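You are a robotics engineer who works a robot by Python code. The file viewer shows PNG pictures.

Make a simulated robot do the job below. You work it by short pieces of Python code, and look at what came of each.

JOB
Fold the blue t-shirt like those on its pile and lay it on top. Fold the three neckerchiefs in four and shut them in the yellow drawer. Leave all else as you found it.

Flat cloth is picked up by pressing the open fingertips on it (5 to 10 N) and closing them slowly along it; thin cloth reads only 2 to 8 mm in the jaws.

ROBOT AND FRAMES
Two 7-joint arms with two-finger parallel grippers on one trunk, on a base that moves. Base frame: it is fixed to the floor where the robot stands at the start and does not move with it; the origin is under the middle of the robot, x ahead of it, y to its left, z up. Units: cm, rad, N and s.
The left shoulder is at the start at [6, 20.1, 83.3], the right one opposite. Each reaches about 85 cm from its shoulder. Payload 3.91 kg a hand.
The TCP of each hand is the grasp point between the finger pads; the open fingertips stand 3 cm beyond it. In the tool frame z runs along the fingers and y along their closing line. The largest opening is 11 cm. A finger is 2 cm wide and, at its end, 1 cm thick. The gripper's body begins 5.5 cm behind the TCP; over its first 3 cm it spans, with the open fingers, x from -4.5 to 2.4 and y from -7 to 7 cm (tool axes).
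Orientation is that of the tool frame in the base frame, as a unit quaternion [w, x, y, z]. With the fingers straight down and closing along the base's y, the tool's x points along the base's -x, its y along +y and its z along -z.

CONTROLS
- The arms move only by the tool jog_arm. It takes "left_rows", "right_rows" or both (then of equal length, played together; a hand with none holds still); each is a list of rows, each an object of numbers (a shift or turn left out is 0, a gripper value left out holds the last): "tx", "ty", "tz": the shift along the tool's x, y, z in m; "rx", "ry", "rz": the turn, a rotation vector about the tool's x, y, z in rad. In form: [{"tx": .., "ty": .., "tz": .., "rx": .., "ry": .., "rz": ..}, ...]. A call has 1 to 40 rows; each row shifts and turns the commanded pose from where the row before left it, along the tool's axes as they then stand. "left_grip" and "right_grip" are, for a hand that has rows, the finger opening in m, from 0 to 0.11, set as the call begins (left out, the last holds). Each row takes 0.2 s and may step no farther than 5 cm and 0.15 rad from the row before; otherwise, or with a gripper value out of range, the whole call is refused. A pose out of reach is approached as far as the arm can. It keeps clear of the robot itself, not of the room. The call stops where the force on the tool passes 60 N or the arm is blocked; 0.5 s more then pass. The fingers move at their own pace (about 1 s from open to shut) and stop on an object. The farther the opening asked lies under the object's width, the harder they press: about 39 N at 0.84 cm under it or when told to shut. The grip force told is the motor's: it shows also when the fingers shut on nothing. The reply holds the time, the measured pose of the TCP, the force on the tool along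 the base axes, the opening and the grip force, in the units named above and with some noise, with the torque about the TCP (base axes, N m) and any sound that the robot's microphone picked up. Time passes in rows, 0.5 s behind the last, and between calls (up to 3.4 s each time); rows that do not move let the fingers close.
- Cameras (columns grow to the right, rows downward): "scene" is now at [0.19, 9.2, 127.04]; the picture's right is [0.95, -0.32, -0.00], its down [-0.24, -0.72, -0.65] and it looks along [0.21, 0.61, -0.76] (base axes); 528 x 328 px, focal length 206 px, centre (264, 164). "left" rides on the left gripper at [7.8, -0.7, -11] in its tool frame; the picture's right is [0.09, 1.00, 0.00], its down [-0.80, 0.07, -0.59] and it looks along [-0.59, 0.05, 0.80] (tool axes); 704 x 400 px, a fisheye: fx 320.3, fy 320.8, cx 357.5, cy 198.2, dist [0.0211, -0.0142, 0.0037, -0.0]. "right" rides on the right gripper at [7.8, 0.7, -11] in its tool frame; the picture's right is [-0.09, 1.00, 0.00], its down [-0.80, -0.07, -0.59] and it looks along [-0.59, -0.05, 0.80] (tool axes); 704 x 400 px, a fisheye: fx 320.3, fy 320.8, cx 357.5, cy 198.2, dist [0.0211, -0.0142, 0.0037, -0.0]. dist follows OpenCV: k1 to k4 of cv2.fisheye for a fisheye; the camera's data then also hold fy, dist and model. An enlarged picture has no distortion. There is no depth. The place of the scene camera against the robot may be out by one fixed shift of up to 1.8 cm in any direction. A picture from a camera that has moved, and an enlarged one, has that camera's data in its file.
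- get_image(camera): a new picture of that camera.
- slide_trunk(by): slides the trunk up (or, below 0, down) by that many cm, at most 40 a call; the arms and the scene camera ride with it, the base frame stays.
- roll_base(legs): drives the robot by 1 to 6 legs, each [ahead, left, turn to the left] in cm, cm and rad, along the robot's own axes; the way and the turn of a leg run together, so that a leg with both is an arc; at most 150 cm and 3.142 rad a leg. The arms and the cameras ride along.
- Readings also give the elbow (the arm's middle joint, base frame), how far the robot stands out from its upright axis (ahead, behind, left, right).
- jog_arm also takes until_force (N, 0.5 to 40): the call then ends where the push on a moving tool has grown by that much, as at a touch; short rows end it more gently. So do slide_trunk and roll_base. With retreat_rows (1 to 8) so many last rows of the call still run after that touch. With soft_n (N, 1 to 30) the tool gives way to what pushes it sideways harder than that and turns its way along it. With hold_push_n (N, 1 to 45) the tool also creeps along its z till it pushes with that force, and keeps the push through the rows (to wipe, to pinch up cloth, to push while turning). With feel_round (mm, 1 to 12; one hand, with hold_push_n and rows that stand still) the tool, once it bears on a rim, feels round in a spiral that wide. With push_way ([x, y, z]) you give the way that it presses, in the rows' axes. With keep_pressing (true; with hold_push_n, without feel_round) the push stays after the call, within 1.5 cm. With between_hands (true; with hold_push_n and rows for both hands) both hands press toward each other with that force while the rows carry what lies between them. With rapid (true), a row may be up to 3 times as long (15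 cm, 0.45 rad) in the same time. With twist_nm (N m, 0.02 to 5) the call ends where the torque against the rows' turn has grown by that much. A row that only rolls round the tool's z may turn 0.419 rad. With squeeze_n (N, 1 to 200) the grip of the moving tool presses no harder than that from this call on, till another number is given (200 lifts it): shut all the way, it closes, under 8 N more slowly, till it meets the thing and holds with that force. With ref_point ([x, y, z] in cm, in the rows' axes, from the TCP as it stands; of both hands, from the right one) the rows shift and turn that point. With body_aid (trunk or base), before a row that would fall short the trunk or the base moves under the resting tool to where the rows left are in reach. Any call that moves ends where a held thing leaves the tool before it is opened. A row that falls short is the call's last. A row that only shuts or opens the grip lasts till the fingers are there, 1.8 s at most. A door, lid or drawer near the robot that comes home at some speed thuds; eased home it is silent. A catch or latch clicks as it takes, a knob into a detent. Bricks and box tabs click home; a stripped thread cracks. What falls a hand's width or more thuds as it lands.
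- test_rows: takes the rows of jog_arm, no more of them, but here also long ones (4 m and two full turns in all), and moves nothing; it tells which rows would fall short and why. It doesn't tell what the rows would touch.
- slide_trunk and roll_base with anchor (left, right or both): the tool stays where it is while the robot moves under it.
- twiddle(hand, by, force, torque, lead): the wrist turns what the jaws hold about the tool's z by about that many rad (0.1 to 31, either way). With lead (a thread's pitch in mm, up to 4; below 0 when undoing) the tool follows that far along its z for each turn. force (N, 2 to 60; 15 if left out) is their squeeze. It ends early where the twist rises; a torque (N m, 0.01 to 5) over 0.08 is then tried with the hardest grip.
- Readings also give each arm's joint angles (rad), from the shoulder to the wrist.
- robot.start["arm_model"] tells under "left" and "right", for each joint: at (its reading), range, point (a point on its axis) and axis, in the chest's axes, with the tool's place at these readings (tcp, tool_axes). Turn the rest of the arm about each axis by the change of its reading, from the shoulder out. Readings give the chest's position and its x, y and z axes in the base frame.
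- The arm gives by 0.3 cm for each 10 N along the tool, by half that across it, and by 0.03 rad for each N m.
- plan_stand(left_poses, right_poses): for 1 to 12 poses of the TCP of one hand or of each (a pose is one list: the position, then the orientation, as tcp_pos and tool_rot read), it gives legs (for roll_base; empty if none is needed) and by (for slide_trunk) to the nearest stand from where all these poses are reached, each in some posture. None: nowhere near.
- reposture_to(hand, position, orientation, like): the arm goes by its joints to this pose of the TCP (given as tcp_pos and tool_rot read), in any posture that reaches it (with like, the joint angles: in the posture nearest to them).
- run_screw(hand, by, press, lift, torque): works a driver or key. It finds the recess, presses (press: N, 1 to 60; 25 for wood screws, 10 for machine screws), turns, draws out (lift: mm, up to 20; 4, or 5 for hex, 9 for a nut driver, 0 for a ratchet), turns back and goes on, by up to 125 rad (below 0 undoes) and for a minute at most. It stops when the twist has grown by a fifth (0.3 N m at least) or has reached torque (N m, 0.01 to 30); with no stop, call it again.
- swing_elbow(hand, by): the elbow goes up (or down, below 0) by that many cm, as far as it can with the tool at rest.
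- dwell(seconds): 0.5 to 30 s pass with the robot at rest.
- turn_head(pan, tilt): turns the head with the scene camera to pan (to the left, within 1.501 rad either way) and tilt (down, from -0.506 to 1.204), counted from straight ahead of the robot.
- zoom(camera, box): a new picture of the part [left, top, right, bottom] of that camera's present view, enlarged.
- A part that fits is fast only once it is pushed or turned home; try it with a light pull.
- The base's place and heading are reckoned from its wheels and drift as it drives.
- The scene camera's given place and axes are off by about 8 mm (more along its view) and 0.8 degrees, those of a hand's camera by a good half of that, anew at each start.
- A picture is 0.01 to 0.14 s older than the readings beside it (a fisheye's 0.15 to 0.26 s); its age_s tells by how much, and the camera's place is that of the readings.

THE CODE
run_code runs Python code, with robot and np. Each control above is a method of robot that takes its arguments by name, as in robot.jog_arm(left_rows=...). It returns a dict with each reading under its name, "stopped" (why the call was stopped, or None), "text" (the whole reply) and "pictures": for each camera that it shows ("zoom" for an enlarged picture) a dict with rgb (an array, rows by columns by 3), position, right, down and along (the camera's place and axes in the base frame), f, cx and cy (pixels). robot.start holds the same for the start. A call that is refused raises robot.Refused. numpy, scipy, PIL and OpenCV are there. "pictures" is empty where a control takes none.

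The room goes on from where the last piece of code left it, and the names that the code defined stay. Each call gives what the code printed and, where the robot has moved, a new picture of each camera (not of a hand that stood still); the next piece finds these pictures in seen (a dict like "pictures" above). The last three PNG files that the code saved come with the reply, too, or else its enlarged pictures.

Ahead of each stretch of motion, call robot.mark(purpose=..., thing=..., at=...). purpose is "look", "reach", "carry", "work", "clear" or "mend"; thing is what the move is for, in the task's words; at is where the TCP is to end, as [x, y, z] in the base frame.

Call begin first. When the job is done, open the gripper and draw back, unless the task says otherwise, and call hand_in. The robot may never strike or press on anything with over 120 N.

Request:
begin()

```text
The code runs in /workdir/runs/start0.
clock: 0.0
left_tcp_pos: [31.18, 41.59, 85.2]
left_tool_rot: [0.0, 0.0, 1.0, 0.0]
left_wrist_force: [0.0, 0.0, 0.0]
left_ft_torque: [0.0, 0.0, 0.0]
left_width: 11.0
left_grip_force: 0.1
left_joint angles: [0.363, -0.084, -0.087, 1.822, -0.339, 1.26, -0.37]
left_elbow: [3.4, 30.7, 115.3]
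right_tcp_pos: [37.72, 0.2, 87.09]
right_tool_rot: [-0.001, 0.0, 1.0, 0.0]
right_wrist_force: [0.0, 0.0, 0.0]
right_ft_torque: [0.0, 0.0, 0.0]
right_width: 11.0
right_grip_force: 0.0
right_joint angles: [-0.656, 0.438, 0.079, 1.625, -0.3, 1.332, 0.84]
right_elbow: [17.4, -22.4, 115.1]
trunk travel left (down, up): [-27.7, 31.3]
robot x, y, heading: [0.11, -0.16, -0.002]
stands out: [43.0, 29.0, 49.0, 30.0]
chest position: [0.1, 0.07, 83.28]
chest axes: [[1.0, 0.0, -0.0011], [0.0, 1.0, -0.0008], [0.0011, 0.0008, 1.0]]
head pan, tilt: [1.248, 0.864]
at 0 s; pictures: scene, right, left
```

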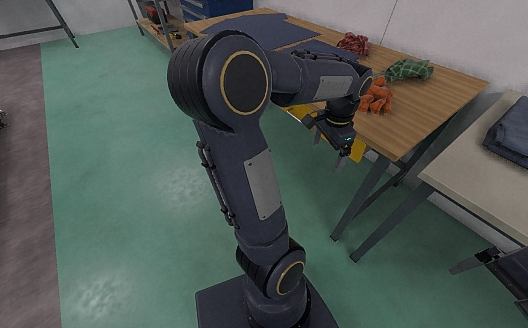

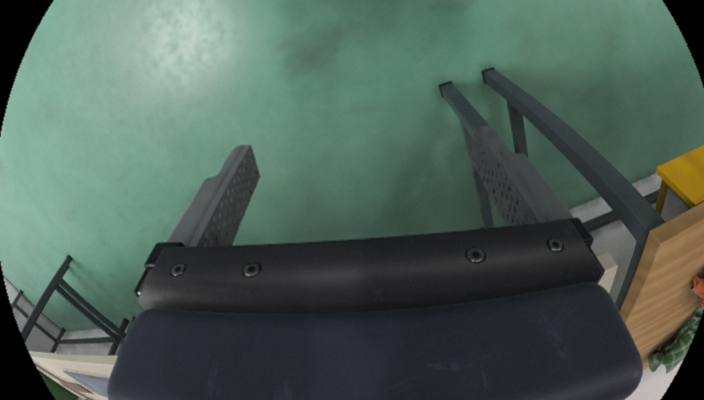

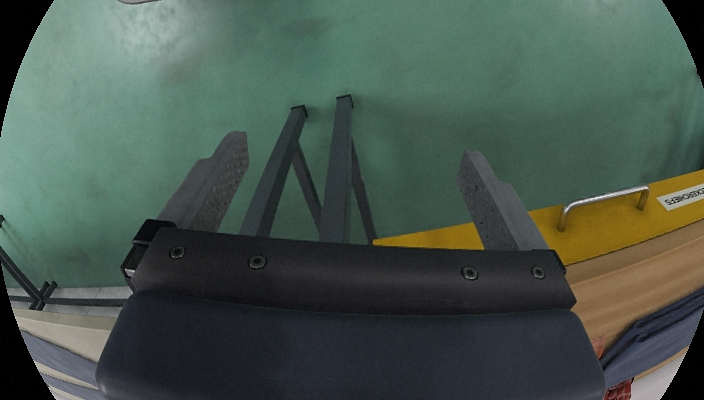

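```python
import numpy as np, cv2, json
from PIL import Image
print(robot.start.keys())
for k,v in robot.start['pictures'].items():
    print(k,{a:(b if a!='rgb' else b.shape) for a,b in v.items()})
print(robot.start['arm_model'])
r=robot.zoom(camera='scene',box=[170,0,400,140])
r=robot.zoom(camera='scene',box=[300,10,528,160])
r=robot.zoom(camera='scene',box=[370,80,528,328])
```

```text
dict_keys(['stopped', 'text', 'clock', 'left_tcp_pos', 'left_tool_rot', 'left_wrist_force', 'left_ft_torque', 'left_width', 'left_grip_force', 'left_joint angles', 'left_elbow', 'right_tcp_pos', 'right_tool_rot', 'right_wrist_force', 'right_ft_torque', 'right_width', 'right_grip_force', 'right_joint angles', 'right_elbow', 'trunk travel left (down, up)', 'robot x, y, heading', 'stands out', 'chest position', 'chest axes', 'head pan, tilt', 'pictures', 'arm_model'])
scene {'position': array([  0.19,   9.2 , 127.04]), 'right': array([ 9.483e-01, -3.175e-01, -8.000e-04]), 'down': array([-0.2423, -0.722 , -0.6481]), 'along': array([ 0.2052,  0.6148, -0.7616]), 'f': 205.9, 'cx': 264.0, 'cy': 164.0, 'age_s': 0.015, 'rgb': (328, 528, 3)}
right {'position': array([29.97,  0.89, 98.06]), 'right': array([ 0.087 ,  0.9962, -0.0013]), 'down': array([ 0.8008, -0.0692,  0.5949]), 'along': array([ 0.5926, -0.0527, -0.8038]), 'f': 320.3, 'cx': 357.5, 'cy': 198.2, 'fy': 320.8, 'dist': array([ 0.0211, -0.0142,  0.0037, -0.    ]), 'model': 'fisheye', 'age_s': 0.176, 'rgb': (400, 704, 3)}
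left {'position': array([23.4 , 40.91, 96.19]), 'right': array([-9.02e-02,  9.96e-01, -7.00e-04]), 'down': array([0.8003, 0.073 , 0.5953]), 'along': array([ 0.5929,  0.0531, -0.8035]), 'f': 320.3, 'cx': 357.5, 'cy': 198.2, 'fy': 320.8, 'dist': array([ 0.0211, -0.0142,  0.0037, -0.    ]), 'model': 'fisheye', 'age_s': 0.157, 'rgb': (400, 704, 3)}
{'left': {'at': [0.3632, -0.08343, -0.08762, 1.82247, -0.33824, 1.26083, -0.36931], 'range': [[-2.25147, 2.25147], [-1.46608, 2.05949], [-2.56563, 2.56563], [0.03491, 2.6529], [-2.86234, 2.86234], [-2.00713, 2.00713], [-3.00197, 3.00197]], 'point': [[5.92, 14.56, -15.08], [5.9, 20.07, 0.05], [5.1, 23.25, 9.64], [3.23, 30.65, 32.04], [12.1, 34.1, 29.01], [30.95, 41.42, 22.58], [30.96, 41.43, 15.58]], 'axis': [[-0.0011, 0.3421, 0.9397], [-0.355, 0.8783, -0.3202], [0.0791, -0.3131, -0.9464], [-0.4352, 0.8433, -0.3153], [-0.8883, -0.345, 0.3031], [-0.3618, 0.9323, 0.0009], [-0.0016, -0.0016, 1.0]], 'slides': [False, False, False, False, False, False, False], 'tcp': [30.98, 41.45, 2.08], 'tool_axes': [[-1.0, -0.0008, -0.0016], [-0.0008, 1.0, 0.0016], [0.0016, 0.0016, -1.0]]}, 'right': {'at': [-0.65572, 0.43808, 0.07784, 1.62403, -0.29985, 1.33134, 0.83881], 'range': [[-2.25147, 2.25147], [-1.46608, 2.05949], [-2.56563, 2.56563], [0.03491, 2.6529], [-2.86234, 2.86234], [-2.00713, 2.00713], [-3.00197, 3.00197]], 'point': [[5.92, -14.68, -15.1], [5.9, -20.21, 0.01], [9.3, -20.9, 9.54], [17.23, -22.52, 31.77], [23.72, -15.3, 29.42], [37.5, 0.03, 24.42], [37.51, 0.04, 17.42]], 'axis': [[0.0011, 0.3437, -0.9391], [-0.6101, 0.7443, 0.2717], [0.3352, -0.0683, 0.9397], [-0.664, 0.6905, 0.287], [0.6496, 0.7228, -0.2358], [-0.7437, 0.6685, 0.0], [0.0009, 0.001, -1.0]], 'slides': [False, False, False, False, False, False, False], 'tcp': [37.52, 0.05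, 3.92], 'tool_axes': [[-1.0, 0.0002, -0.0009], [0.0002, 1.0, 0.001], [0.0009, 0.001, -1.0]]}}
at 0 s; pictures: 002_zoom.png, 003_zoom.png, 004_zoom.png
```

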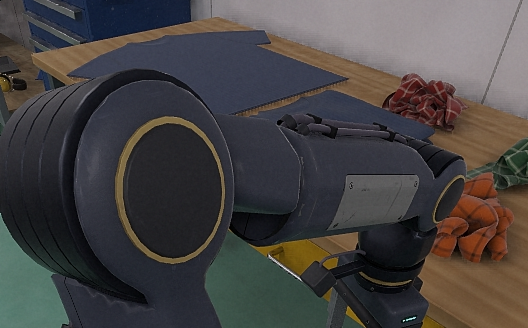

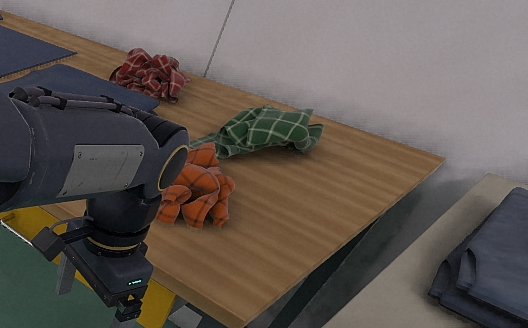

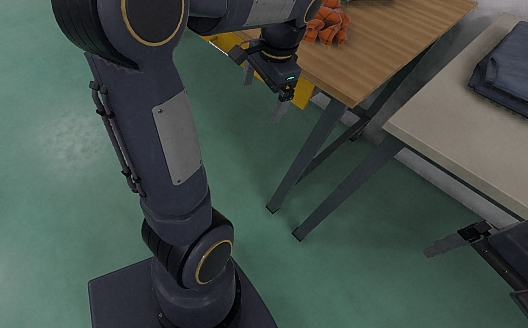

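```python
from scipy.spatial.transform import Rotation as Rot
def ray(p,u,v):
    if p.get('model')=='fisheye':
        K=np.array([[p['f'],0,p['cx']],[0,p['fy'],p['cy']],[0,0,1.]])
        x=(u-p['cx'])/p['f']; y=(v-p['cy'])/p['fy']
        td=np.hypot(x,y); th=td; k=p['dist']
        for i in range(20):
            th=td/(1+k[0]*th**2+k[1]*th**4+k[2]*th**6+k[3]*th**8)
        s=np.sin(th)/td if td>1e-9 else 1
        d=np.array([x*s,y*s,np.cos(th)])
    else:
        d=np.array([(u-p['cx'])/p['f'],(v-p['cy'])/p.get('fy',p['f']),1.])
    d=d[0]*np.array(p['right'])+d[1]*np.array(p['down'])+d[2]*np.array(p['along'])
    return d/np.linalg.norm(d)
def hit(p,u,v,z):
    d=ray(p,u,v); o=np.array(p['position'])
    return o+d*(z-o[2])/d[2]
def proj(p,P):
    P=np.asarray(P,float)-np.array(p['position'])
    x=P@np.array(p['right']); y=P@np.array(p['down']); z=P@np.array(p['along'])
    if p.get('model')=='fisheye':
        r=np.hypot(x,y); th=np.arctan2(r,z); k=p['dist']
        td=th*(1+k[0]*th**2+k[1]*th**4+k[2]*th**6+k[3]*th**8)
        s=td/np.maximum(r,1e-9)
        return np.stack([p['cx']+p['f']*x*s,p['cy']+p['fy']*y*s],-1)
    zz=np.where(z>1e-3,z,np.nan)
    return np.stack([p['cx']+p['f']*x/zz,p['cy']+p.get('fy',p['f'])*y/zz],-1)
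def tri(obs):
    A=np.zeros((3,3));b=np.zeros(3)
    for p,u,v in obs:
        d=ray(p,u,v);M=np.eye(3)-np.outer(d,d);A+=M;b+=M@np.array(p['position'])
    X=np.linalg.solve(A,b)
    return X,[np.linalg.norm(np.cross(X-np.array(p['position']),ray(p,u,v))) for p,u,v in obs]
def save(name,img):
    Image.fromarray(np.ascontiguousarray(img).astype(np.uint8)).save(name)
S0=robot.start['pictures']
robot.mark(purpose='look',thing='pile of t-shirts',at=[37.7,0.2,87.1])
r=robot.turn_head(pan=0.0,tilt=0.7)
print(r['text'])
print(r['pictures'].keys())
```

```text
clock: 1.8
left_tcp_pos: [31.15, 41.6, 85.21]
left_tool_rot: [-0.001, 0.0, 1.0, -0.001]
left_wrist_force: [0.0, 0.1, -0.2]
left_ft_torque: [-0.01, 0.0, 0.0]
left_width: 11.0
left_grip_force: 0.0
left_joint angles: [0.363, -0.084, -0.087, 1.822, -0.337, 1.262, -0.37]
left_elbow: [3.4, 30.7, 115.3]
right_tcp_pos: [37.69, 0.2, 87.12]
right_tool_rot: [-0.002, 0.0, 1.0, -0.001]
right_wrist_force: [-0.3, 0.1, -0.1]
right_ft_torque: [-0.01, -0.04, 0.0]
right_width: 11.0
right_grip_force: 0.1
right_joint angles: [-0.656, 0.438, 0.079, 1.623, -0.298, 1.333, 0.84]
right_elbow: [17.4, -22.4, 115.1]
trunk travel left (down, up): [-27.7, 31.3]
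robot x, y, heading: [0.11, -0.16, -0.002]
stands out: [43.0, 29.0, 49.0, 30.0]
chest position: [0.1, 0.07, 83.28]
chest axes: [[1.0, 0.0, -0.0012], [0.0, 1.0, -0.0008], [0.0012, 0.0008, 1.0]]
head pan, tilt: [0.002, 0.7]
dict_keys([])
at 2 s; pictures: scene
```

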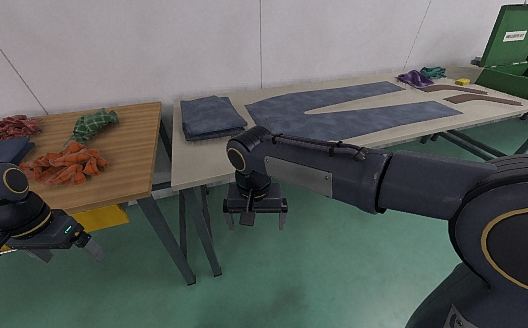

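```python
S1=seen['scene']
r=robot.zoom(camera='scene',box=[0,80,260,260])
r=robot.zoom(camera='scene',box=[260,0,528,170])
print({k:v for k,v in S1.items() if k!='rgb'})
r=robot.turn_head(pan=1.0,tilt=0.55)
```

```text
{'position': array([7.820e+00, 1.200e-01, 1.287e+02]), 'right': array([ 1.8e-03, -1.0e+00,  8.0e-04]), 'down': array([-0.6455, -0.0017, -0.7637]), 'along': array([ 0.7637,  0.0008, -0.6455]), 'f': 205.9, 'cx': 264.0, 'cy': 164.0, 'age_s': 0.042}
at 4 s; pictures: scene, 007_zoom.png, 008_zoom.png
```

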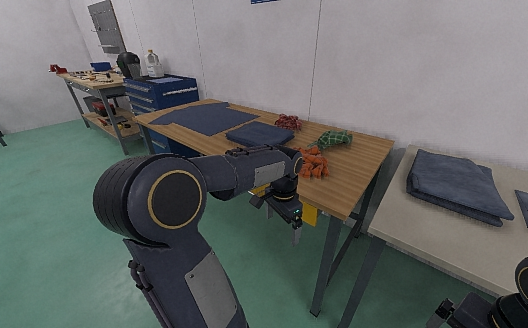

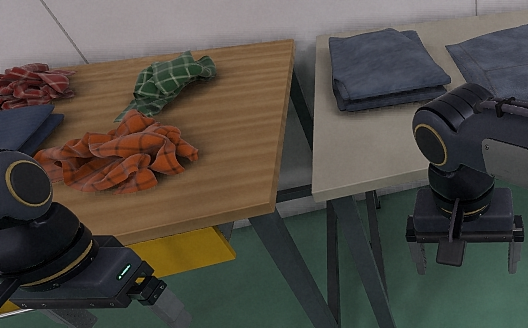

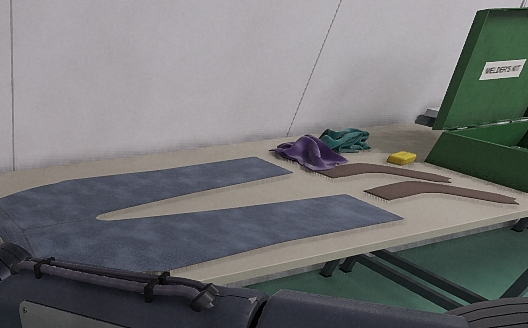

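```python
S2=seen['scene']
r=robot.zoom(camera='scene',box=[130,80,400,250])
Z=r['pictures']['zoom']
def big(p,box,s=4,name='big.png',grid=None):
    l,t,rr,b=box
    im=cv2.resize(p['rgb'][t:b,l:rr],None,fx=s,fy=s,interpolation=cv2.INTER_CUBIC)
    save(name,im)
# table near right corner
X,e=tri([(S0['scene'],393,160),(S1,150.5,190.5),(S2,344,216)]);print(X,e)
X,e=tri([(S0['scene'],490,82),(S1,161,102),(S2,394,141)]);print(X,e)
for z in [70,75]:
    print(z,[hit(S2,*uv,z).round(1) for uv in [(344,216),(394,141),(132,119),(209,99)]])
# floor: table foot
print(hit(S1,191,285,0),hit(S2,314,314,0),hit(S0['scene'],335,238,0))
```

```text
[55.89610314 39.02500544 75.76239714] [np.float64(0.5159099745173898), np.float64(0.29318540745236127), np.float64(0.2722579877989329)]
[112.86731127  55.40059772  84.119567  ] [np.float64(0.6474575867909985), np.float64(1.0567221036761916), np.float64(0.4362829092722829)]
70 [array([61.9, 42.2, 70. ]), array([147.8,  69.9,  70. ]), array([  0. , 218.3,  70. ]), array([ 80.6, 248.4,  70. ])]
75 [array([57. , 39.5, 75. ]), array([135.8,  64.9,  75. ]), array([  0.3, 201. ,  75. ]), array([ 74.2, 228.7,  75. ])]
[52.93800153 41.78320409  0.        ] [55.59392856 40.11887333  0.        ] [57.03327742 40.59370265  0.        ]
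at 4 s; pictures: 011_zoom.png
```

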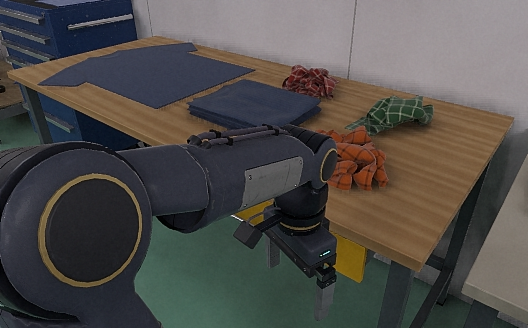

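```python
TH=0.337; C0=np.array([57.,39.5]); ZT=75.3
def setframe(c,th):
    global TH,C0,U,V
    TH=th;C0=np.array(c,float);U=np.array([np.cos(th),np.sin(th),0]);V=np.array([-np.sin(th),np.cos(th),0])
setframe(C0,TH)
def T2B(u,v,z): return np.array([C0[0],C0[1],0])+u*U+v*V+np.array([0,0,z])
def B2T(P):
    d=np.asarray(P,float)-np.array([C0[0],C0[1],0]); return np.array([d@U,d@V,d[2]])
def ortho(pics,ur,vr,s=6,z=None,grid=10,name='ortho.png',marks=None):
    # picture: up = +u (into table), left = +v
    if z is None: z=ZT
    us=np.arange(ur[1],ur[0],-1/s); vs=np.arange(vr[1],vr[0],-1/s)
    uu,vv=np.meshgrid(us,vs,indexing='ij')
    P=np.array([C0[0],C0[1],z])+uu[...,None]*U+vv[...,None]*V
    out=np.zeros(uu.shape+(3,),np.uint8); best=np.full(uu.shape,-1e9)
    for p in pics:
        q=proj(p,P); h,w=p['rgb'].shape[:2]
        q=np.nan_to_num(q,nan=-10)
        m=np.minimum(np.minimum(q[...,0],w-1-q[...,0]),np.minimum(q[...,1],h-1-q[...,1]))
        im=cv2.remap(p['rgb'],(q[...,0]-0.5).astype(np.float32),(q[...,1]-0.5).astype(np.float32),cv2.INTER_CUBIC)
        ok=(m>0.5)&(m>best); out[ok]=im[ok]; best[ok]=m[ok]
    raw=out.copy()
    if grid:
        ov=out.copy()
        for u in np.arange(np.ceil(ur[0]/grid)*grid,ur[1],grid):
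            y=int(round((ur[1]-u)*s)); cv2.line(ov,(0,y),(out.shape[1],y),(255,255,255),1)
        for v in np.arange(np.ceil(vr[0]/grid)*grid,vr[1],grid):
            x=int(round((vr[1]-v)*s)); cv2.line(ov,(x,0),(x,out.shape[0]),(255,255,255),1)
        out=cv2.addWeighted(ov,0.25,out,0.75,0)
        for u in np.arange(np.ceil(ur[0]/grid)*grid,ur[1],grid):
            y=int(round((ur[1]-u)*s)); cv2.putText(out,'%g'%u,(2,y-2),cv2.FONT_HERSHEY_SIMPLEX,0.4,(255,255,0),1)
        for v in np.arange(np.ceil(vr[0]/grid)*grid,vr[1],grid):
            x=int(round((vr[1]-v)*s)); cv2.putText(out,'%g'%v,(x+2,12),cv2.FONT_HERSHEY_SIMPLEX,0.4,(255,255,0),1)
    if marks is not None:
        for m in marks:
            cv2.circle(out,(int(round((vr[1]-m[1])*s)),int(round((ur[1]-m[0])*s))),3,(0,255,255),1)
    if name: save(name,out)
    return raw
def zooms(box,nx,ny,cam='scene'):
    l,t,r_,b=box; w=(r_-l)/nx; h=(b-t)/ny; out=[]
    for i in range(nx):
        for j in range(ny):
            bb=[max(0,l+i*w-2),max(0,t+j*h-2),min(528 if cam=='scene' else 704,l+(i+1)*w+2),min(328 if cam=='scene' else 400,t+(j+1)*h+2)]
            out.append(robot.zoom(camera=cam,box=[int(round(x)) for x in bb])['pictures']['zoom'])
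    return out
zs=zooms([128,90,400,225],3,2)
print({k:v for k,v in zs[0].items() if k!='rgb'},zs[0]['rgb'].shape)
_=ortho(zs,(-10,95),(-10,185),s=6)
r=robot.zoom(camera='scene',box=[215,105,310,165])
save('pile.png',r['pictures']['zoom']['rgb'])
```

```text
{'position': array([  3.31,   9.72, 130.38]), 'right': array([ 8.419e-01, -5.397e-01, -5.000e-04]), 'down': array([-0.2823, -0.4396, -0.8527]), 'along': array([ 0.4599,  0.718 , -0.5225]), 'f': 938.0, 'cx': 676.3, 'cy': 346.2, 'age_s': 0.042} (328, 528, 3)
at 4 s; pictures: ortho.png, pile.png
```

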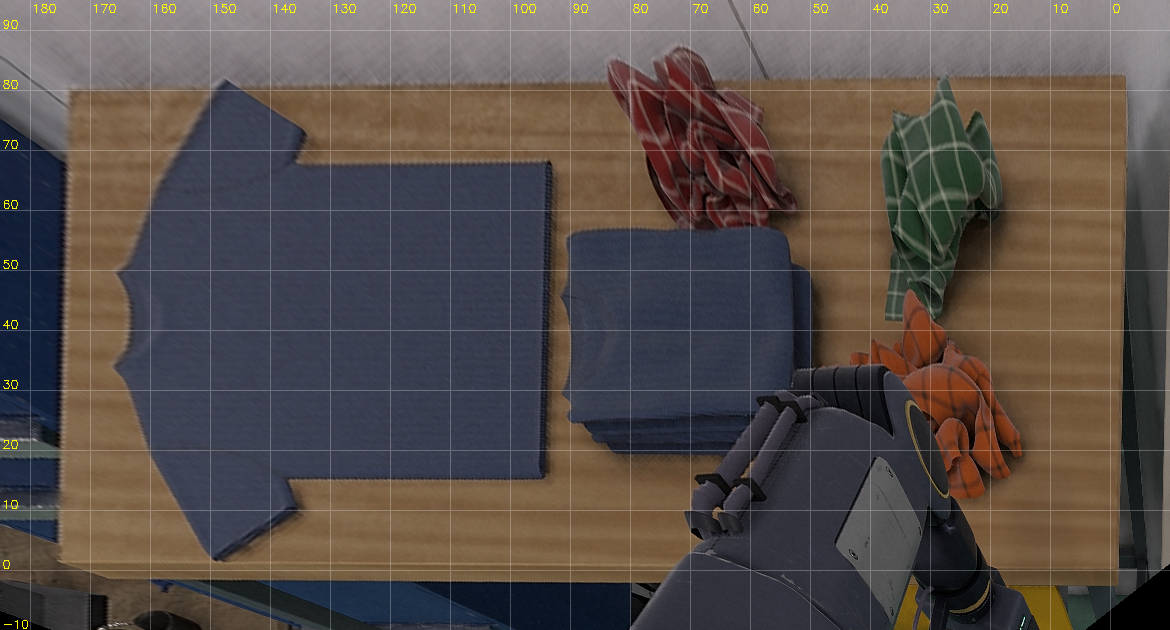

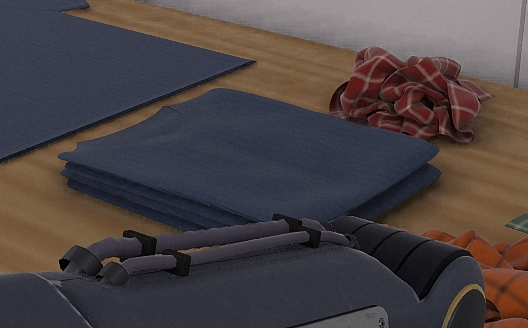

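```python
r=robot.zoom(camera='scene',box=[130,100,380,328])
save('under.png',r['pictures']['zoom']['rgb'])
robot.mark(purpose='look',thing='room for the base at the table',at=[37.7,0.2,87.1])
r=robot.turn_head(pan=0.0,tilt=1.2)
def q_from_R(R):
    q=Rot.from_matrix(R).as_quat(); return np.array([q[3],q[0],q[1],q[2]])
def R_from_q(q): return Rot.from_quat([q[1],q[2],q[3],q[0]]).as_matrix()
Rd=Rot.from_rotvec([0,0,TH]).as_matrix()@np.diag([-1.,1,-1])
for u in [30,40,50,55,60,65,70]:
    P=T2B(u,130,ZT+3)
    try:
        o=robot.plan_stand(left_poses=[list(P)+list(q_from_R(Rd))])
        print(u,o['text'])
    except Exception as e: print(u,e)
```

```text
30 legs: [[7.5, 112.5, 0.0]]
by: 0.0
40 legs: [[22.5, 120.0, 0.0]]
by: -10.0
50 legs: [[30.0, 120.0, 0.0]]
by: 30.0
55 legs: [[30.0, 120.0, 0.0]]
by: 30.0
60 legs: [[30.0, 120.0, 0.0], [0.0, 0.0, -0.262]]
by: 30.0
65 legs: [[30.0, 120.0, 0.0], [0.0, 0.0, -0.262]]
by: 30.0
70 legs: None
by: None
at 5 s; pictures: scene, under.png
```

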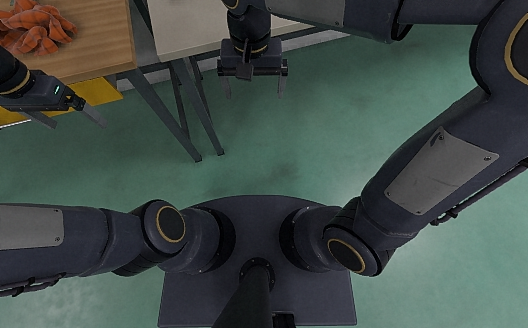

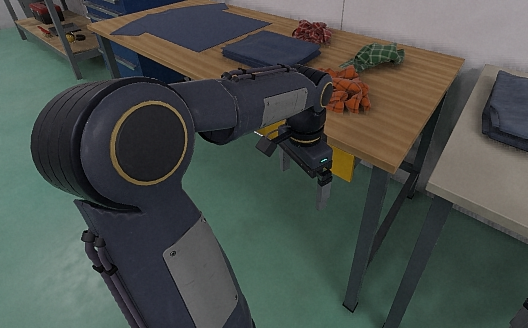

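```python
from scipy.spatial.transform import Slerp
from scipy.interpolate import PchipInterpolator
last=r
LOG=[]
def upd(r,show=False):
    global last
    last=r; LOG.append({k:v for k,v in r.items() if k not in('pictures',)})
    if r.get('stopped'): print('STOPPED:',r['stopped'])
    for line in r['text'].split('\n'):
        key=line.split(':')[0]
        if not (key.startswith('left_') or key.startswith('right_') or key in('clock','trunk travel left (down, up)','robot x, y, heading','stands out','chest position','chest axes','head pan, tilt')): print('  >',line)
    if show: st()
    return r
def pose(h): return np.array(last[h+'_tcp_pos'],float),R_from_q(last[h+'_tool_rot'])
def st():
    x,y,t=last['robot x, y, heading']
    print('t=%.1f base(u,v)=%s head=%.3f chest z=%.1f'%(last['clock'],B2T([x,y,0])[:2].round(1),t-TH,last['chest position'][2]))
    for h in('left','right'):
        p,R=pose(h); Rt=Rot.from_rotvec([0,0,-TH]).as_matrix()@R
        print(' ',h,'uvz',B2T(p).round(1),'z-ax',Rt[:,2].round(2),'y-ax',Rt[:,1].round(2),'w',last[h+'_width'],'gf',last[h+'_grip_force'],'F',last[h+'_wrist_force'],'q',last[h+'_joint angles'])
def rows_from(poses):
    rows=[]
    for (p0,R0),(p1,R1) in zip(poses[:-1],poses[1:]):
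        t=R0.T@(p1-p0)/100; rv=Rot.from_matrix(R0.T@R1).as_rotvec()
        rows.append(dict(tx=float(t[0]),ty=float(t[1]),tz=float(t[2]),rx=float(rv[0]),ry=float(rv[1]),rz=float(rv[2])))
    return rows
def plan(paths,v=20.,w=0.6,ease=2,smooth=True):
    # paths: {hand:[(p,R),...]} equal length, first = start. returns {hand: dense poses}
    hs=list(paths); n=len(paths[hs[0]])
    dt=[]
    for i in range(n-1):
        d=1e-3
        for h in hs:
            (p0,R0),(p1,R1)=paths[h][i],paths[h][i+1]
            d=max(d,np.linalg.norm(p1-p0)/v,np.linalg.norm(Rot.from_matrix(R0.T@R1).as_rotvec())/w)
        dt.append(d)
    T=np.concatenate([[0],np.cumsum(dt)])
    N=max(1,int(np.ceil(T[-1]/0.2)))+ (ease if T[-1]>0.25 else 0)
    while True:
        wts=np.ones(N)
        for i in range(min(ease,N//2)):
            wts[i]=wts[-1-i]=(i+1)/(ease+1)
        ts=np.concatenate([[0],np.cumsum(wts)]); ts=ts/ts[-1]*T[-1]; ts[-1]=T[-1]
        out={};ok=True
        for h in hs:
            P=np.array([p for p,_ in paths[h]])
            if smooth and n>2: Pi=PchipInterpolator(T,P)(ts)
            else: Pi=np.stack([np.interp(ts,T,P[:,k]) for k in range(3)],1)
            Ri=Slerp(T,Rot.from_matrix([R for _,R in paths[h]]))(np.clip(ts,0,T[-1])).as_matrix()
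            out[h]=list(zip(Pi,Ri))
            for rw in rows_from(out[h]):
                if np.linalg.norm([rw['tx'],rw['ty'],rw['tz']])>0.0495 or np.linalg.norm([rw['rx'],rw['ry'],rw['rz']])>0.148: ok=False
        if ok: return out
        N+=1
def mkrows(left=None,right=None,v=20.,w=0.6,ease=2,smooth=True):
    paths={}
    for h,wp in(('left',left),('right',right)):
        if wp is not None: paths[h]=[pose(h)]+[(np.array(p,float),R) for p,R in wp]
    d=plan(paths,v,w,ease,smooth)
    return {h+'_rows':rows_from(d[h]) for h in d}
def test(left=None,right=None,**kw):
    paths={}
    for h,wp in(('left',left),('right',right)):
        if wp is not None: paths[h]=[pose(h)]+[(np.array(p,float),R) for p,R in wp]
    for sc in [1,1.5,2,3,4]:
        d=plan(paths,20,0.6,0)
        N=len(list(d.values())[0])-1
        idx=np.unique(np.round(np.linspace(0,N,min(N,40)+1)).astype(int))
        rows={h+'_rows':rows_from([d[h][i] for i in idx]) for h in d}
        break
    o=robot.test_rows(**rows); print('TEST(%d rows):'%(len(idx)-1),o['text']); return o
def move(left=None,right=None,v=20.,w=0.6,ease=2,smooth=True,lg=None,rg=None,show=True,hold=0,**kw):
    rows=mkrows(left,right,v,w,ease,smooth)
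    for k in rows: rows[k]=rows[k]+[{'tx':0.0}]*hold
    N=len(list(rows.values())[0])
    if lg is not None: kw['left_grip']=lg/100
    if rg is not None: kw['right_grip']=rg/100
    nch=int(np.ceil(N/40)); per=int(np.ceil(N/nch))
    for i in range(0,N,per):
        r=upd(robot.jog_arm(**{k:x[i:i+per] for k,x in rows.items()},**kw))
        if r['stopped']: break
    if show: st()
    return r
def drive_to(u,v,dth=0.,**kw):
    x,y,t=last['robot x, y, heading']
    P=T2B(u,v,0); d=P[:2]-np.array([x,y]); phi=(TH+dth-t+np.pi)%(2*np.pi)-np.pi
    a=t+phi/2; c,s=np.cos(a),np.sin(a)
    k=1 if abs(phi)<1e-6 else (phi/2)/np.sin(phi/2)
    leg=[float((c*d[0]+s*d[1])*k),float((-s*d[0]+c*d[1])*k),float(phi)]
    print('leg',np.round(leg,3))
    return upd(robot.roll_base(legs=[leg],**kw),show=True)
robot.mark(purpose='look',thing='pile of t-shirts',at=[31,-41.6,115])
upd(robot.slide_trunk(by=30),show=True)
p,R=pose('right')
move(right=[(np.array([31,-41.6,115.2]),np.diag([-1.,1,-1]))])
drive_to(-32,70)
upd(robot.turn_head(pan=0.0,tilt=0.9))
```

```text
t=9.2 base(u,v)=[-66.8 -18.6] head=-0.339 chest z=113.3
  left uvz [-23.6  10.5 115.2] z-ax [-0.  0. -1.] y-ax [0.33 0.94 0.  ] w 11.0 gf 0.0 F [0.2, -0.2, 0.3] q [0.367, -0.082, -0.086, 1.824, -0.337, 1.258, -0.37]
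  right uvz [-31.2 -30.7 117. ] z-ax [-0. -0. -1.] y-ax [ 0.33  0.94 -0.  ] w 11.0 gf 0.1 F [0.0, 0.1, 0.3] q [-0.654, 0.44, 0.077, 1.628, -0.3, 1.328, 0.84]
  > right joints allow a turn about the tool's z of: [3.316, -2.618]
t=12.8 base(u,v)=[-66.8 -18.6] head=-0.339 chest z=113.3
  left uvz [-23.7  10.4 115.3] z-ax [-0.  0. -1.] y-ax [0.33 0.94 0.  ] w 11.0 gf 0.1 F [-0.2, -0.3, 0.2] q [0.367, -0.082, -0.086, 1.822, -0.337, 1.262, -0.37]
  right uvz [-51.4 -67.9 115.2] z-ax [ 0.01  0.   -1.  ] y-ax [0.33 0.94 0.  ] w 11.0 gf 0.0 F [0.1, 0.1, 0.7] q [-0.038, -0.101, -0.464, 1.827, -0.375, 1.271, -0.34]
leg [19.449 93.667  0.339]
t=17.7 base(u,v)=[-32.   71.2] head=-0.003 chest z=113.3
  left uvz [ -0.7 112.9 115.2] z-ax [-0. -0. -1.] y-ax [-0.  1. -0.] w 11.0 gf 0.0 F [0.0, 0.5, 0.1] q [0.367, -0.082, -0.086, 1.822, -0.337, 1.262, -0.37]
  right uvz [ -0.9  29.7 115.3] z-ax [ 0.  0. -1.] y-ax [-0.  1.  0.] w 11.0 gf 0.0 F [0.1, -0.2, 0.4] q [-0.038, -0.103, -0.463, 1.827, -0.375, 1.272, -0.34]
at 19 s; pictures: scene, right, left
```

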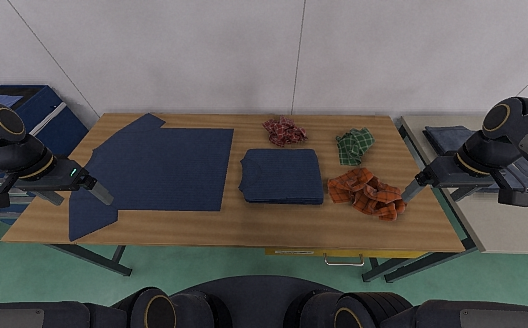

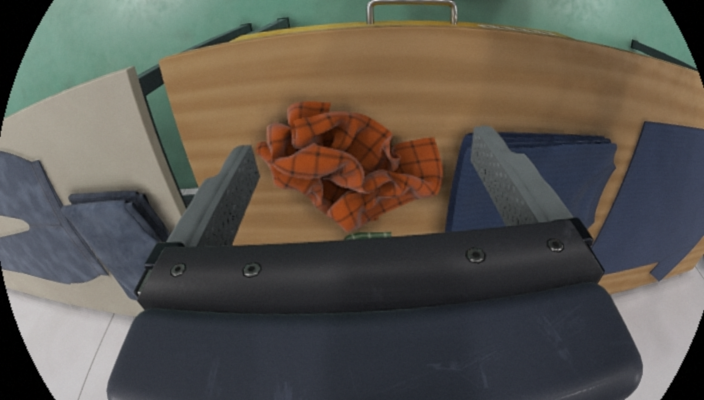

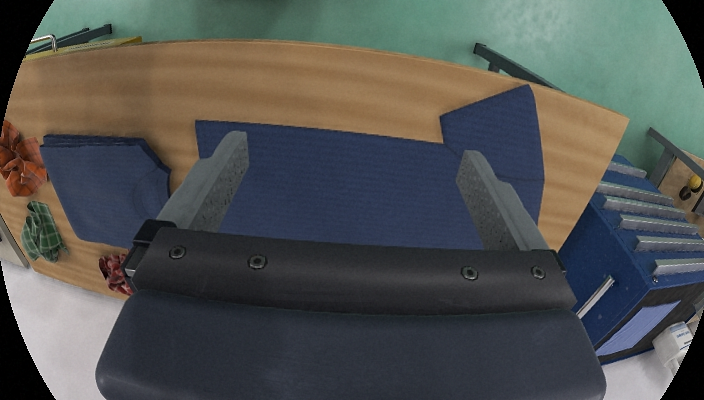

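```python
S3=dict(seen)
def enh(im,g=2.0,gam=0.8):
    x=np.clip(im.astype(float)/255*g,0,1)**gam
    return (x*255).astype(np.uint8)
zs3=zooms([0,105,480,275],5,3)
_=ortho(zs3,(-12,92),(-10,185),s=6)
z1=robot.zoom(camera='scene',box=[232,142,332,210])['pictures']['zoom']
save('pile.png',enh(cv2.resize(z1['rgb'],None,fx=2,fy=2,interpolation=cv2.INTER_CUBIC),2.2))
a=robot.zoom(camera='left',box=[30,120,200,260])['pictures']['zoom']
b=robot.zoom(camera='right',box=[440,115,630,245])['pictures']['zoom']
print(a['rgb'].shape,b['rgb'].shape)
h=min(a['rgb'].shape[0],b['rgb'].shape[0])
save('pile2.png',enh(np.hstack([a['rgb'][:h],b['rgb'][:h]]),1.8))
```

```text
(704, 704, 3) (704, 704, 3)
at 19 s; pictures: ortho.png, pile.png, pile2.png
```

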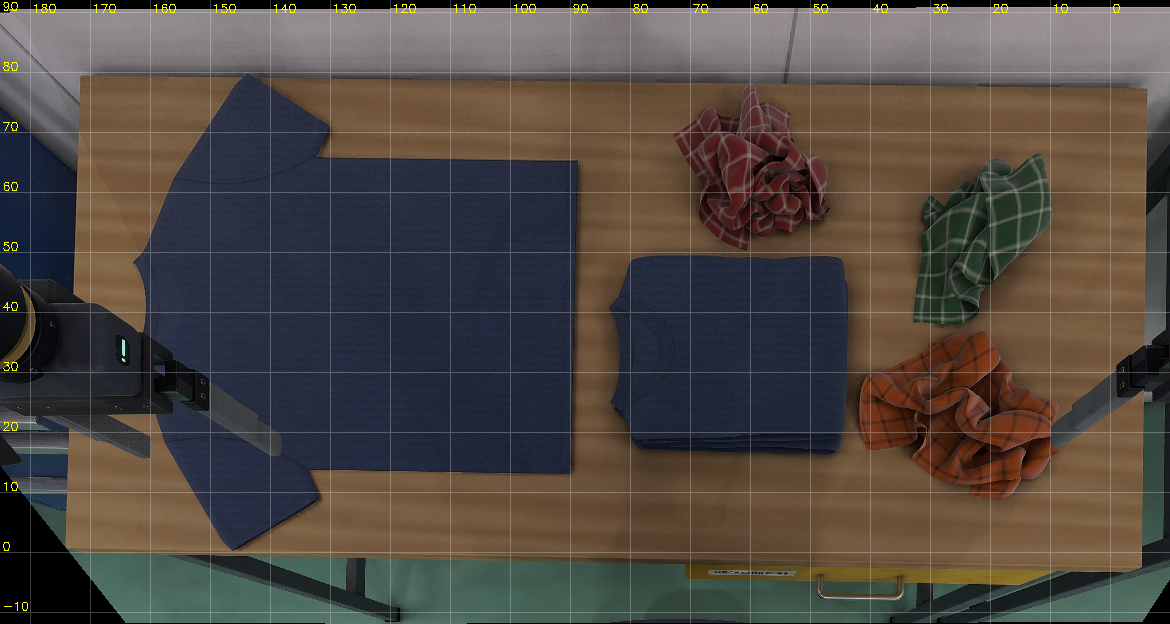

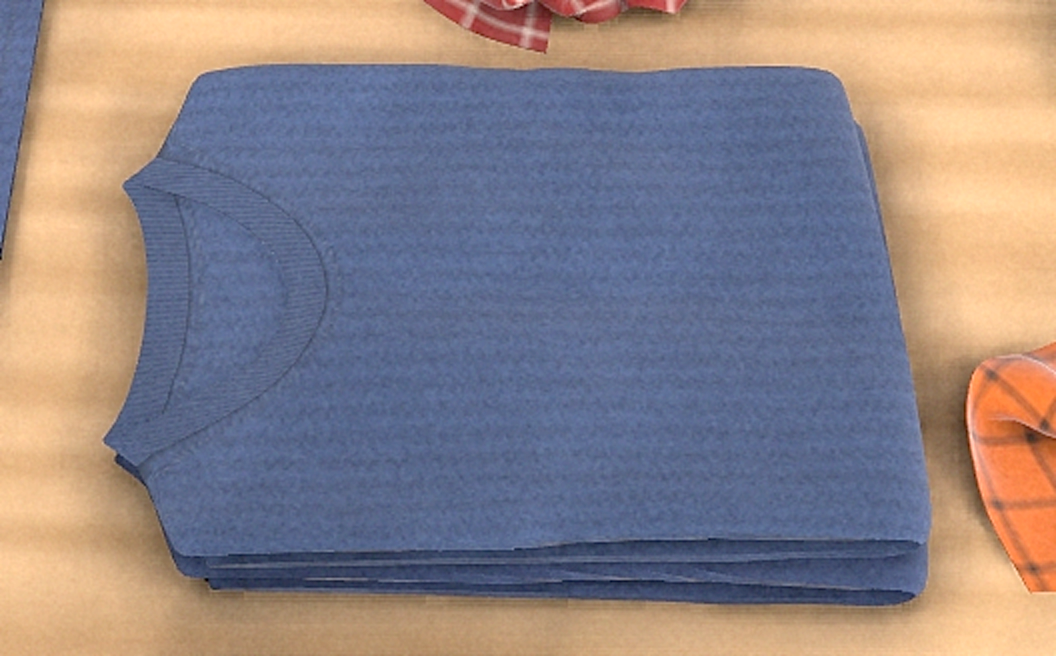

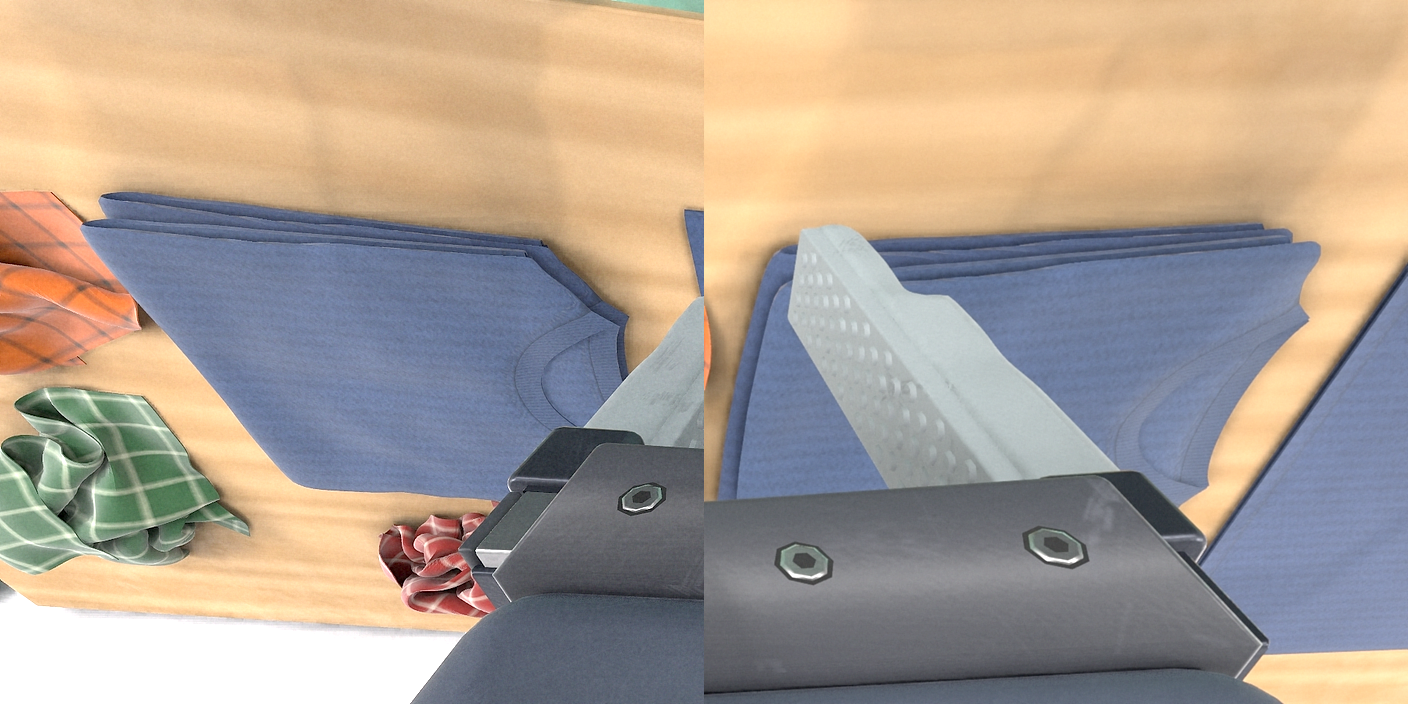

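```python
a=robot.zoom(camera='scene',box=[60,140,130,210])['pictures']['zoom']
b=robot.zoom(camera='scene',box=[190,180,250,220])['pictures']['zoom']
save('a.png',enh(np.hstack([a['rgb'],b['rgb']]),2.4))
c=robot.zoom(camera='left',box=[420,70,640,250])['pictures']['zoom']
d=robot.zoom(camera='left',box=[180,100,250,170])['pictures']['zoom']
save('b.png',enh(np.hstack([c['rgb'],d['rgb']]),1.8))
# triangulate hem corner and sleeve corners
for name,obs in dict(hem=[(S3['scene'],220.5,211),(S3['left'],195.5,121),(S3['right'],644,122.5)],
   tip=[(S3['scene'],69.5,241.5),(S3['left'],530,84.5)],
   cuff=[(S3['scene'],118,221.5),(S3['left'],440,115)],
   tabFL=[(S3['scene'],1,240.5),(S3['left'],629,119)],
   tabFR=[(S3['scene'],465,250.5),(S3['right'],160,59.5)]).items():
    X,e=tri(obs); print(name,B2T(X).round(1),np.round(e,2))
_=ortho([S3['left']],(-12,60),(40,185),s=6,name='c.png')
```

```text
hem [11.4 87.7 80.3] [1.09 0.75 0.63]
tip [ -1.2 138.5  83.8] [1.15 1.15]
cuff [  5.9 125.2  84. ] [0.88 0.88]
tabFL [  4.2 183.9  66. ] [1.17 1.17]
tabFR [-3.8 -2.  78.7] [0.4 0.4]
at 19 s; pictures: a.png, b.png, c.png
```

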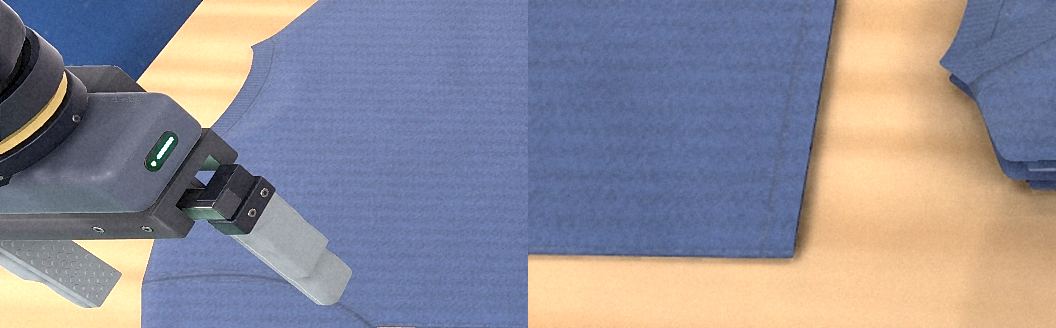

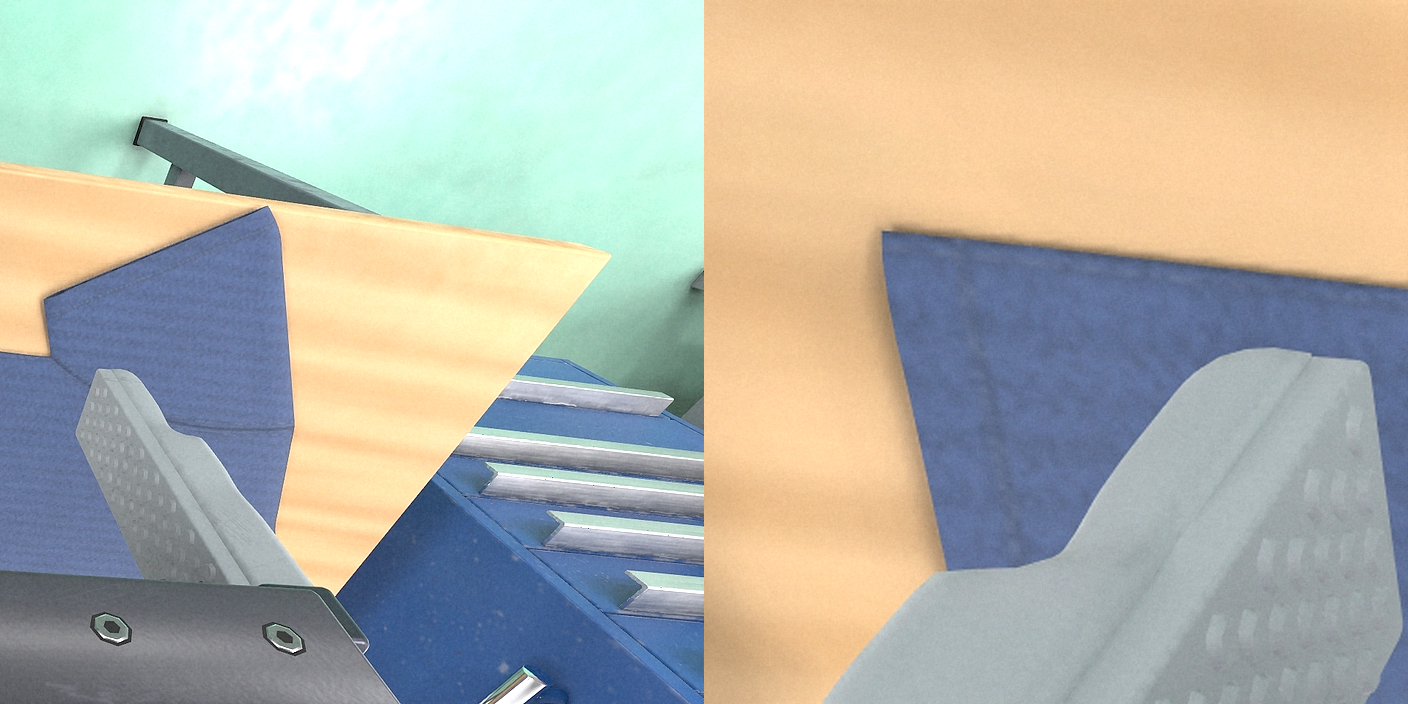

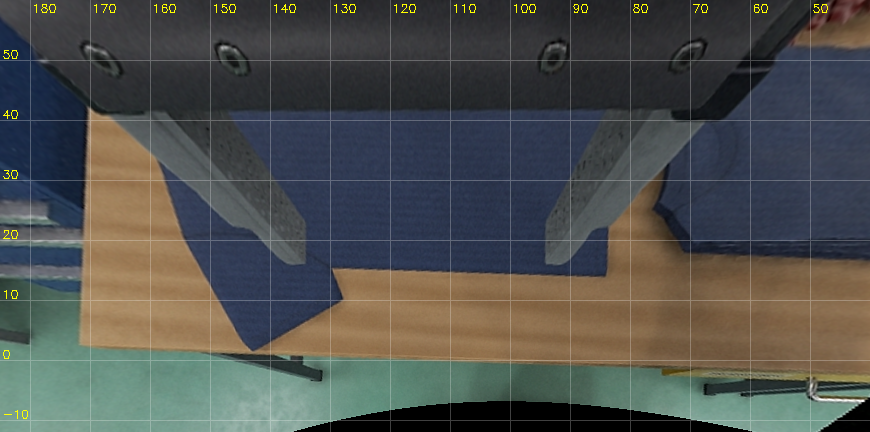

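```python
def zc(cam,cx,cy,hw):
    W,H=(528,328) if cam=='scene' else (704,400)
    hh=hw*328/528 if cam=='scene' else hw
    return robot.zoom(camera=cam,box=[int(max(0,cx-hw)),int(max(0,cy-hh)),int(min(W,cx+hw)),int(min(H,cy+hh))])['pictures']['zoom']
def sheet(pics,name,cols=3,sz=400,g=1.5):
    tiles=[]
    for p in pics:
        im=enh(p['rgb'],g); h,w=im.shape[:2]; s=sz/w
        im=cv2.resize(im,(sz,int(round(h*s))),interpolation=cv2.INTER_AREA)
        t=np.zeros((sz,sz,3),np.uint8); t[:min(sz,im.shape[0])]=im[:sz]
        for k in range(0,sz,50):
            cv2.line(t,(k,0),(k,6),(255,255,0),1); cv2.line(t,(0,k),(6,k),(255,255,0),1)
        tiles.append(t)
    while len(tiles)%cols: tiles.append(np.zeros_like(tiles[0]))
    save(name,np.vstack([np.hstack(tiles[i:i+cols]) for i in range(0,len(tiles),cols)]))
ps=[zc('left',195,121,30),zc('right',644,122,30),zc('scene',220,211,30),
    zc('left',530,85,30),zc('left',629,119,30),zc('right',160,60,30),
    zc('scene',70,241,30),zc('scene',465,250,30),zc('scene',30,240,30)]
sheet(ps,'a.png')
for p in ps: print(p['rgb'].shape,p['f'],p['cx'],p['cy'],p.get('model'))
X,e=tri([(S3['left'],195.5,121),(S3['right'],644,122.5)]);print(B2T(X),e)
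```

```text
(704, 704, 3) 2604.5 1851.2 1070.4 None
(704, 704, 3) 1267.7 -1301.7 804.7 None
(328, 528, 3) 1812.0 651.2 -245.2 None
(704, 704, 3) 2331.0 -1133.2 1330.8 None
(704, 704, 3) 1417.0 -1328.3 854.6 None
(704, 704, 3) 1931.1 1858.2 1410.0 None
(328, 528, 3) 1812.0 1971.2 -509.2 None
(328, 528, 3) 1812.0 -1504.8 -588.4 None
(328, 528, 3) 1812.0 2323.2 -500.4 None
[11.71546016 86.9525663  80.30151317] [np.float64(0.19275169904525857), np.float64(0.192751699045266)]
at 19 s; pictures: a.png
```

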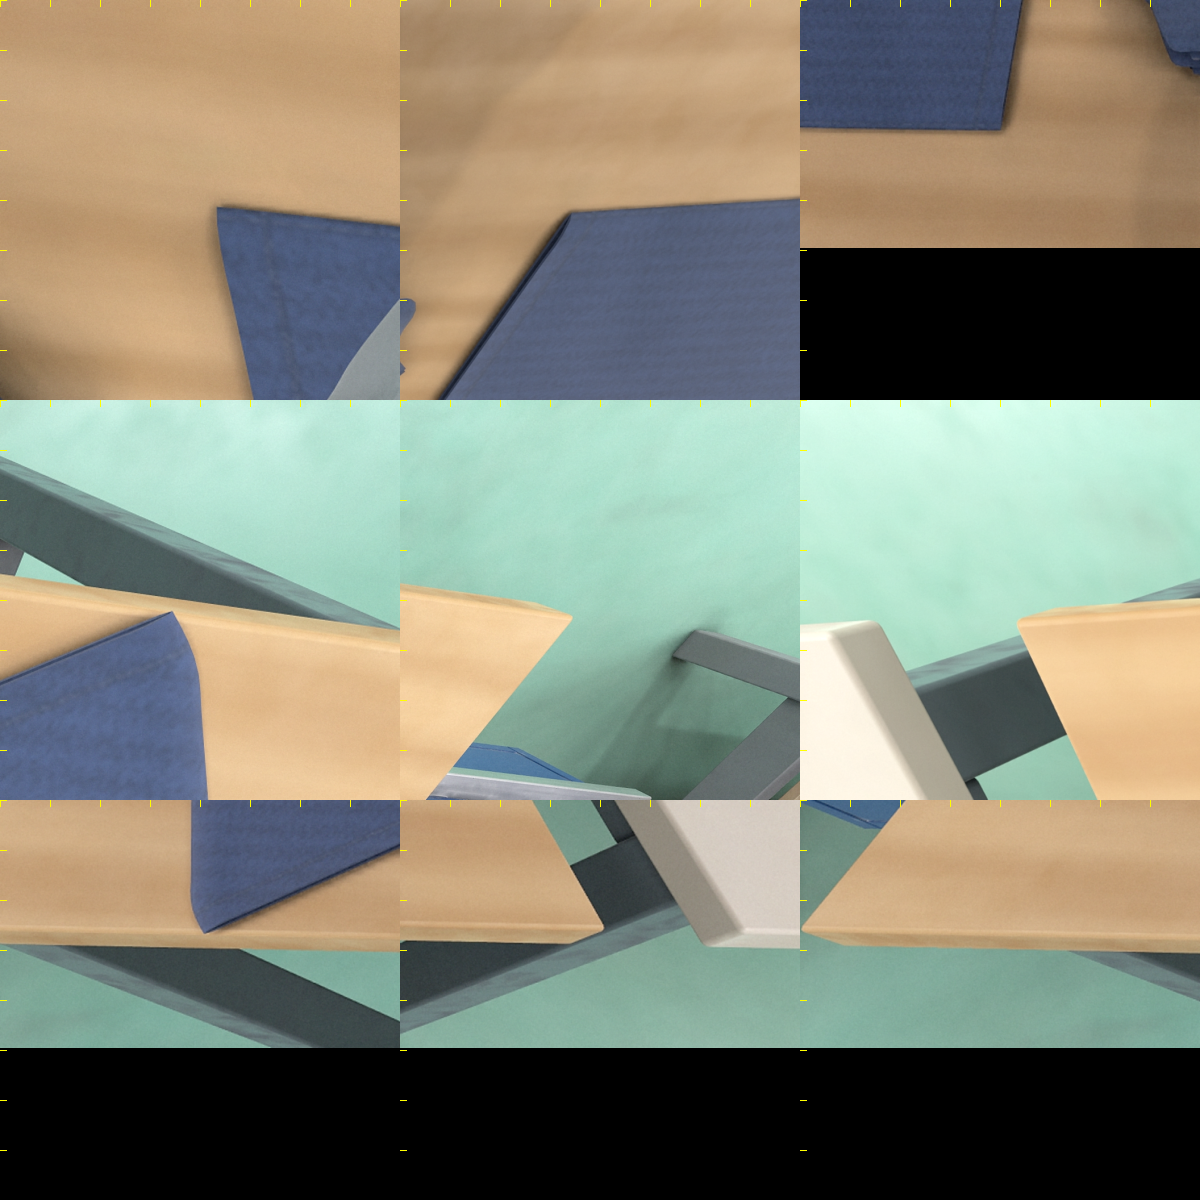

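```python
from scipy.optimize import least_squares
def sp(p,x,y,sz=400): 
    s=p['rgb'].shape[1]/sz; return (p,x*s,y*s)
OB=dict(hem=[sp(ps[0],217,207),sp(ps[1],171,213),sp(ps[2],201,129.5)],
        tip=[sp(ps[3],173,211),sp(ps[6],204,132)],
        FL=[sp(ps[4],172,218),sp(ps[8],3,129)],
        FR=[sp(ps[5],218,222),sp(ps[7],203,127)])
def corr(p,c):
    # c: 3 shift (cam axes) + 3 rot (cam axes)
    Rm=np.stack([p['right'],p['down'],p['along']],1)
    q=dict(p); q['position']=np.array(p['position'])+Rm@c[:3]
    R2=Rm@Rot.from_rotvec(c[3:6]).as_matrix()
    q['right'],q['down'],q['along']=R2[:,0],R2[:,1],R2[:,2]
    return q
camof={id(ps[i]):n for i,n in enumerate(['left','right','scene','left','left','right','scene','scene','scene'])}
def res(x):
    z=x[0]; cc={'scene':x[1:7],'left':x[7:13],'right':x[13:19]}
    out=[]
    for k,obs in OB.items():
        zz=z+(0.4 if k in('hem','tip') else 0)
        H=np.array([hit(corr(p,cc[camof[id(p)]]),u,v,zz)[:2] for p,u,v in obs])
        out+=list(((H-H.mean(0))/0.15).ravel())
    out+=list(x[1:4]/1.0)+list(x[4:7]/0.008)+list(x[7:10]/0.3)+list(x[10:13]/0.005)+list(x[13:16]/0.3)+list(x[16:19]/0.005)
    return np.array(out)
s=least_squares(res,np.r_[80,np.zeros(18)]); x=s.x
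print(x.round(3),s.cost, np.sqrt(np.diag(np.linalg.inv(s.jac.T@s.jac)))[:7].round(3))
CC={'scene':x[1:7],'left':x[7:13],'right':x[13:19]}
PT={k:np.mean([hit(corr(p,CC[camof[id(p)]]),u,v,x[0]) for p,u,v in obs],0) for k,obs in OB.items()}
d=PT['FL']-PT['FR']; th=np.arctan2(-d[0],d[1]); print(PT,np.linalg.norm(d),th)
ZT=float(x[0]); setframe(PT['FR'][:2],th)
_=ortho([corr(p,CC['scene']) for p in zs3],(-12,85),(-8,175),s=6)
st()
```

```text
[ 7.9993e+01  1.0590e+00 -1.7800e-01  6.9800e-01  2.0000e-03  8.0000e-03
  1.0000e-02  8.2000e-02 -1.5100e-01 -3.0000e-03  2.0000e-03  2.0000e-03
 -2.0000e-03  3.2000e-02  1.3700e-01 -5.6000e-02 -1.0000e-03  1.0000e-03
  2.0000e-03] 3.0495450612566213 [0.484 0.546 0.548 0.396 0.007 0.004 0.003]
{'hem': array([ 39.16933236, 125.75984584,  79.99282242]), 'tip': array([ 10.89182944, 171.94071233,  79.99282242]), 'FL': array([  3.14797691, 196.78872575,  79.99282242]), 'FR': array([53.75643401, 36.58630818, 79.99282242])} 168.00604312349174 0.30598228581900233
t=18.9 base(u,v)=[-30.2  72. ] head=0.028 chest z=113.3
  left uvz [ -0.3 114.5 115.3] z-ax [-0.  0. -1.] y-ax [-0.03  1.    0.  ] w 11.0 gf 0.0 F [0.2, 0.5, 0.1] q [0.367, -0.082, -0.086, 1.822, -0.337, 1.262, -0.37]
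  right uvz [  2.1  31.3 115.3] z-ax [ 0.  0. -1.] y-ax [-0.03  1.    0.  ] w 11.0 gf 0.0 F [0.3, -0.1, 0.3] q [-0.038, -0.103, -0.464, 1.827, -0.375, 1.272, -0.342]
at 19 s; pictures: ortho.png
```

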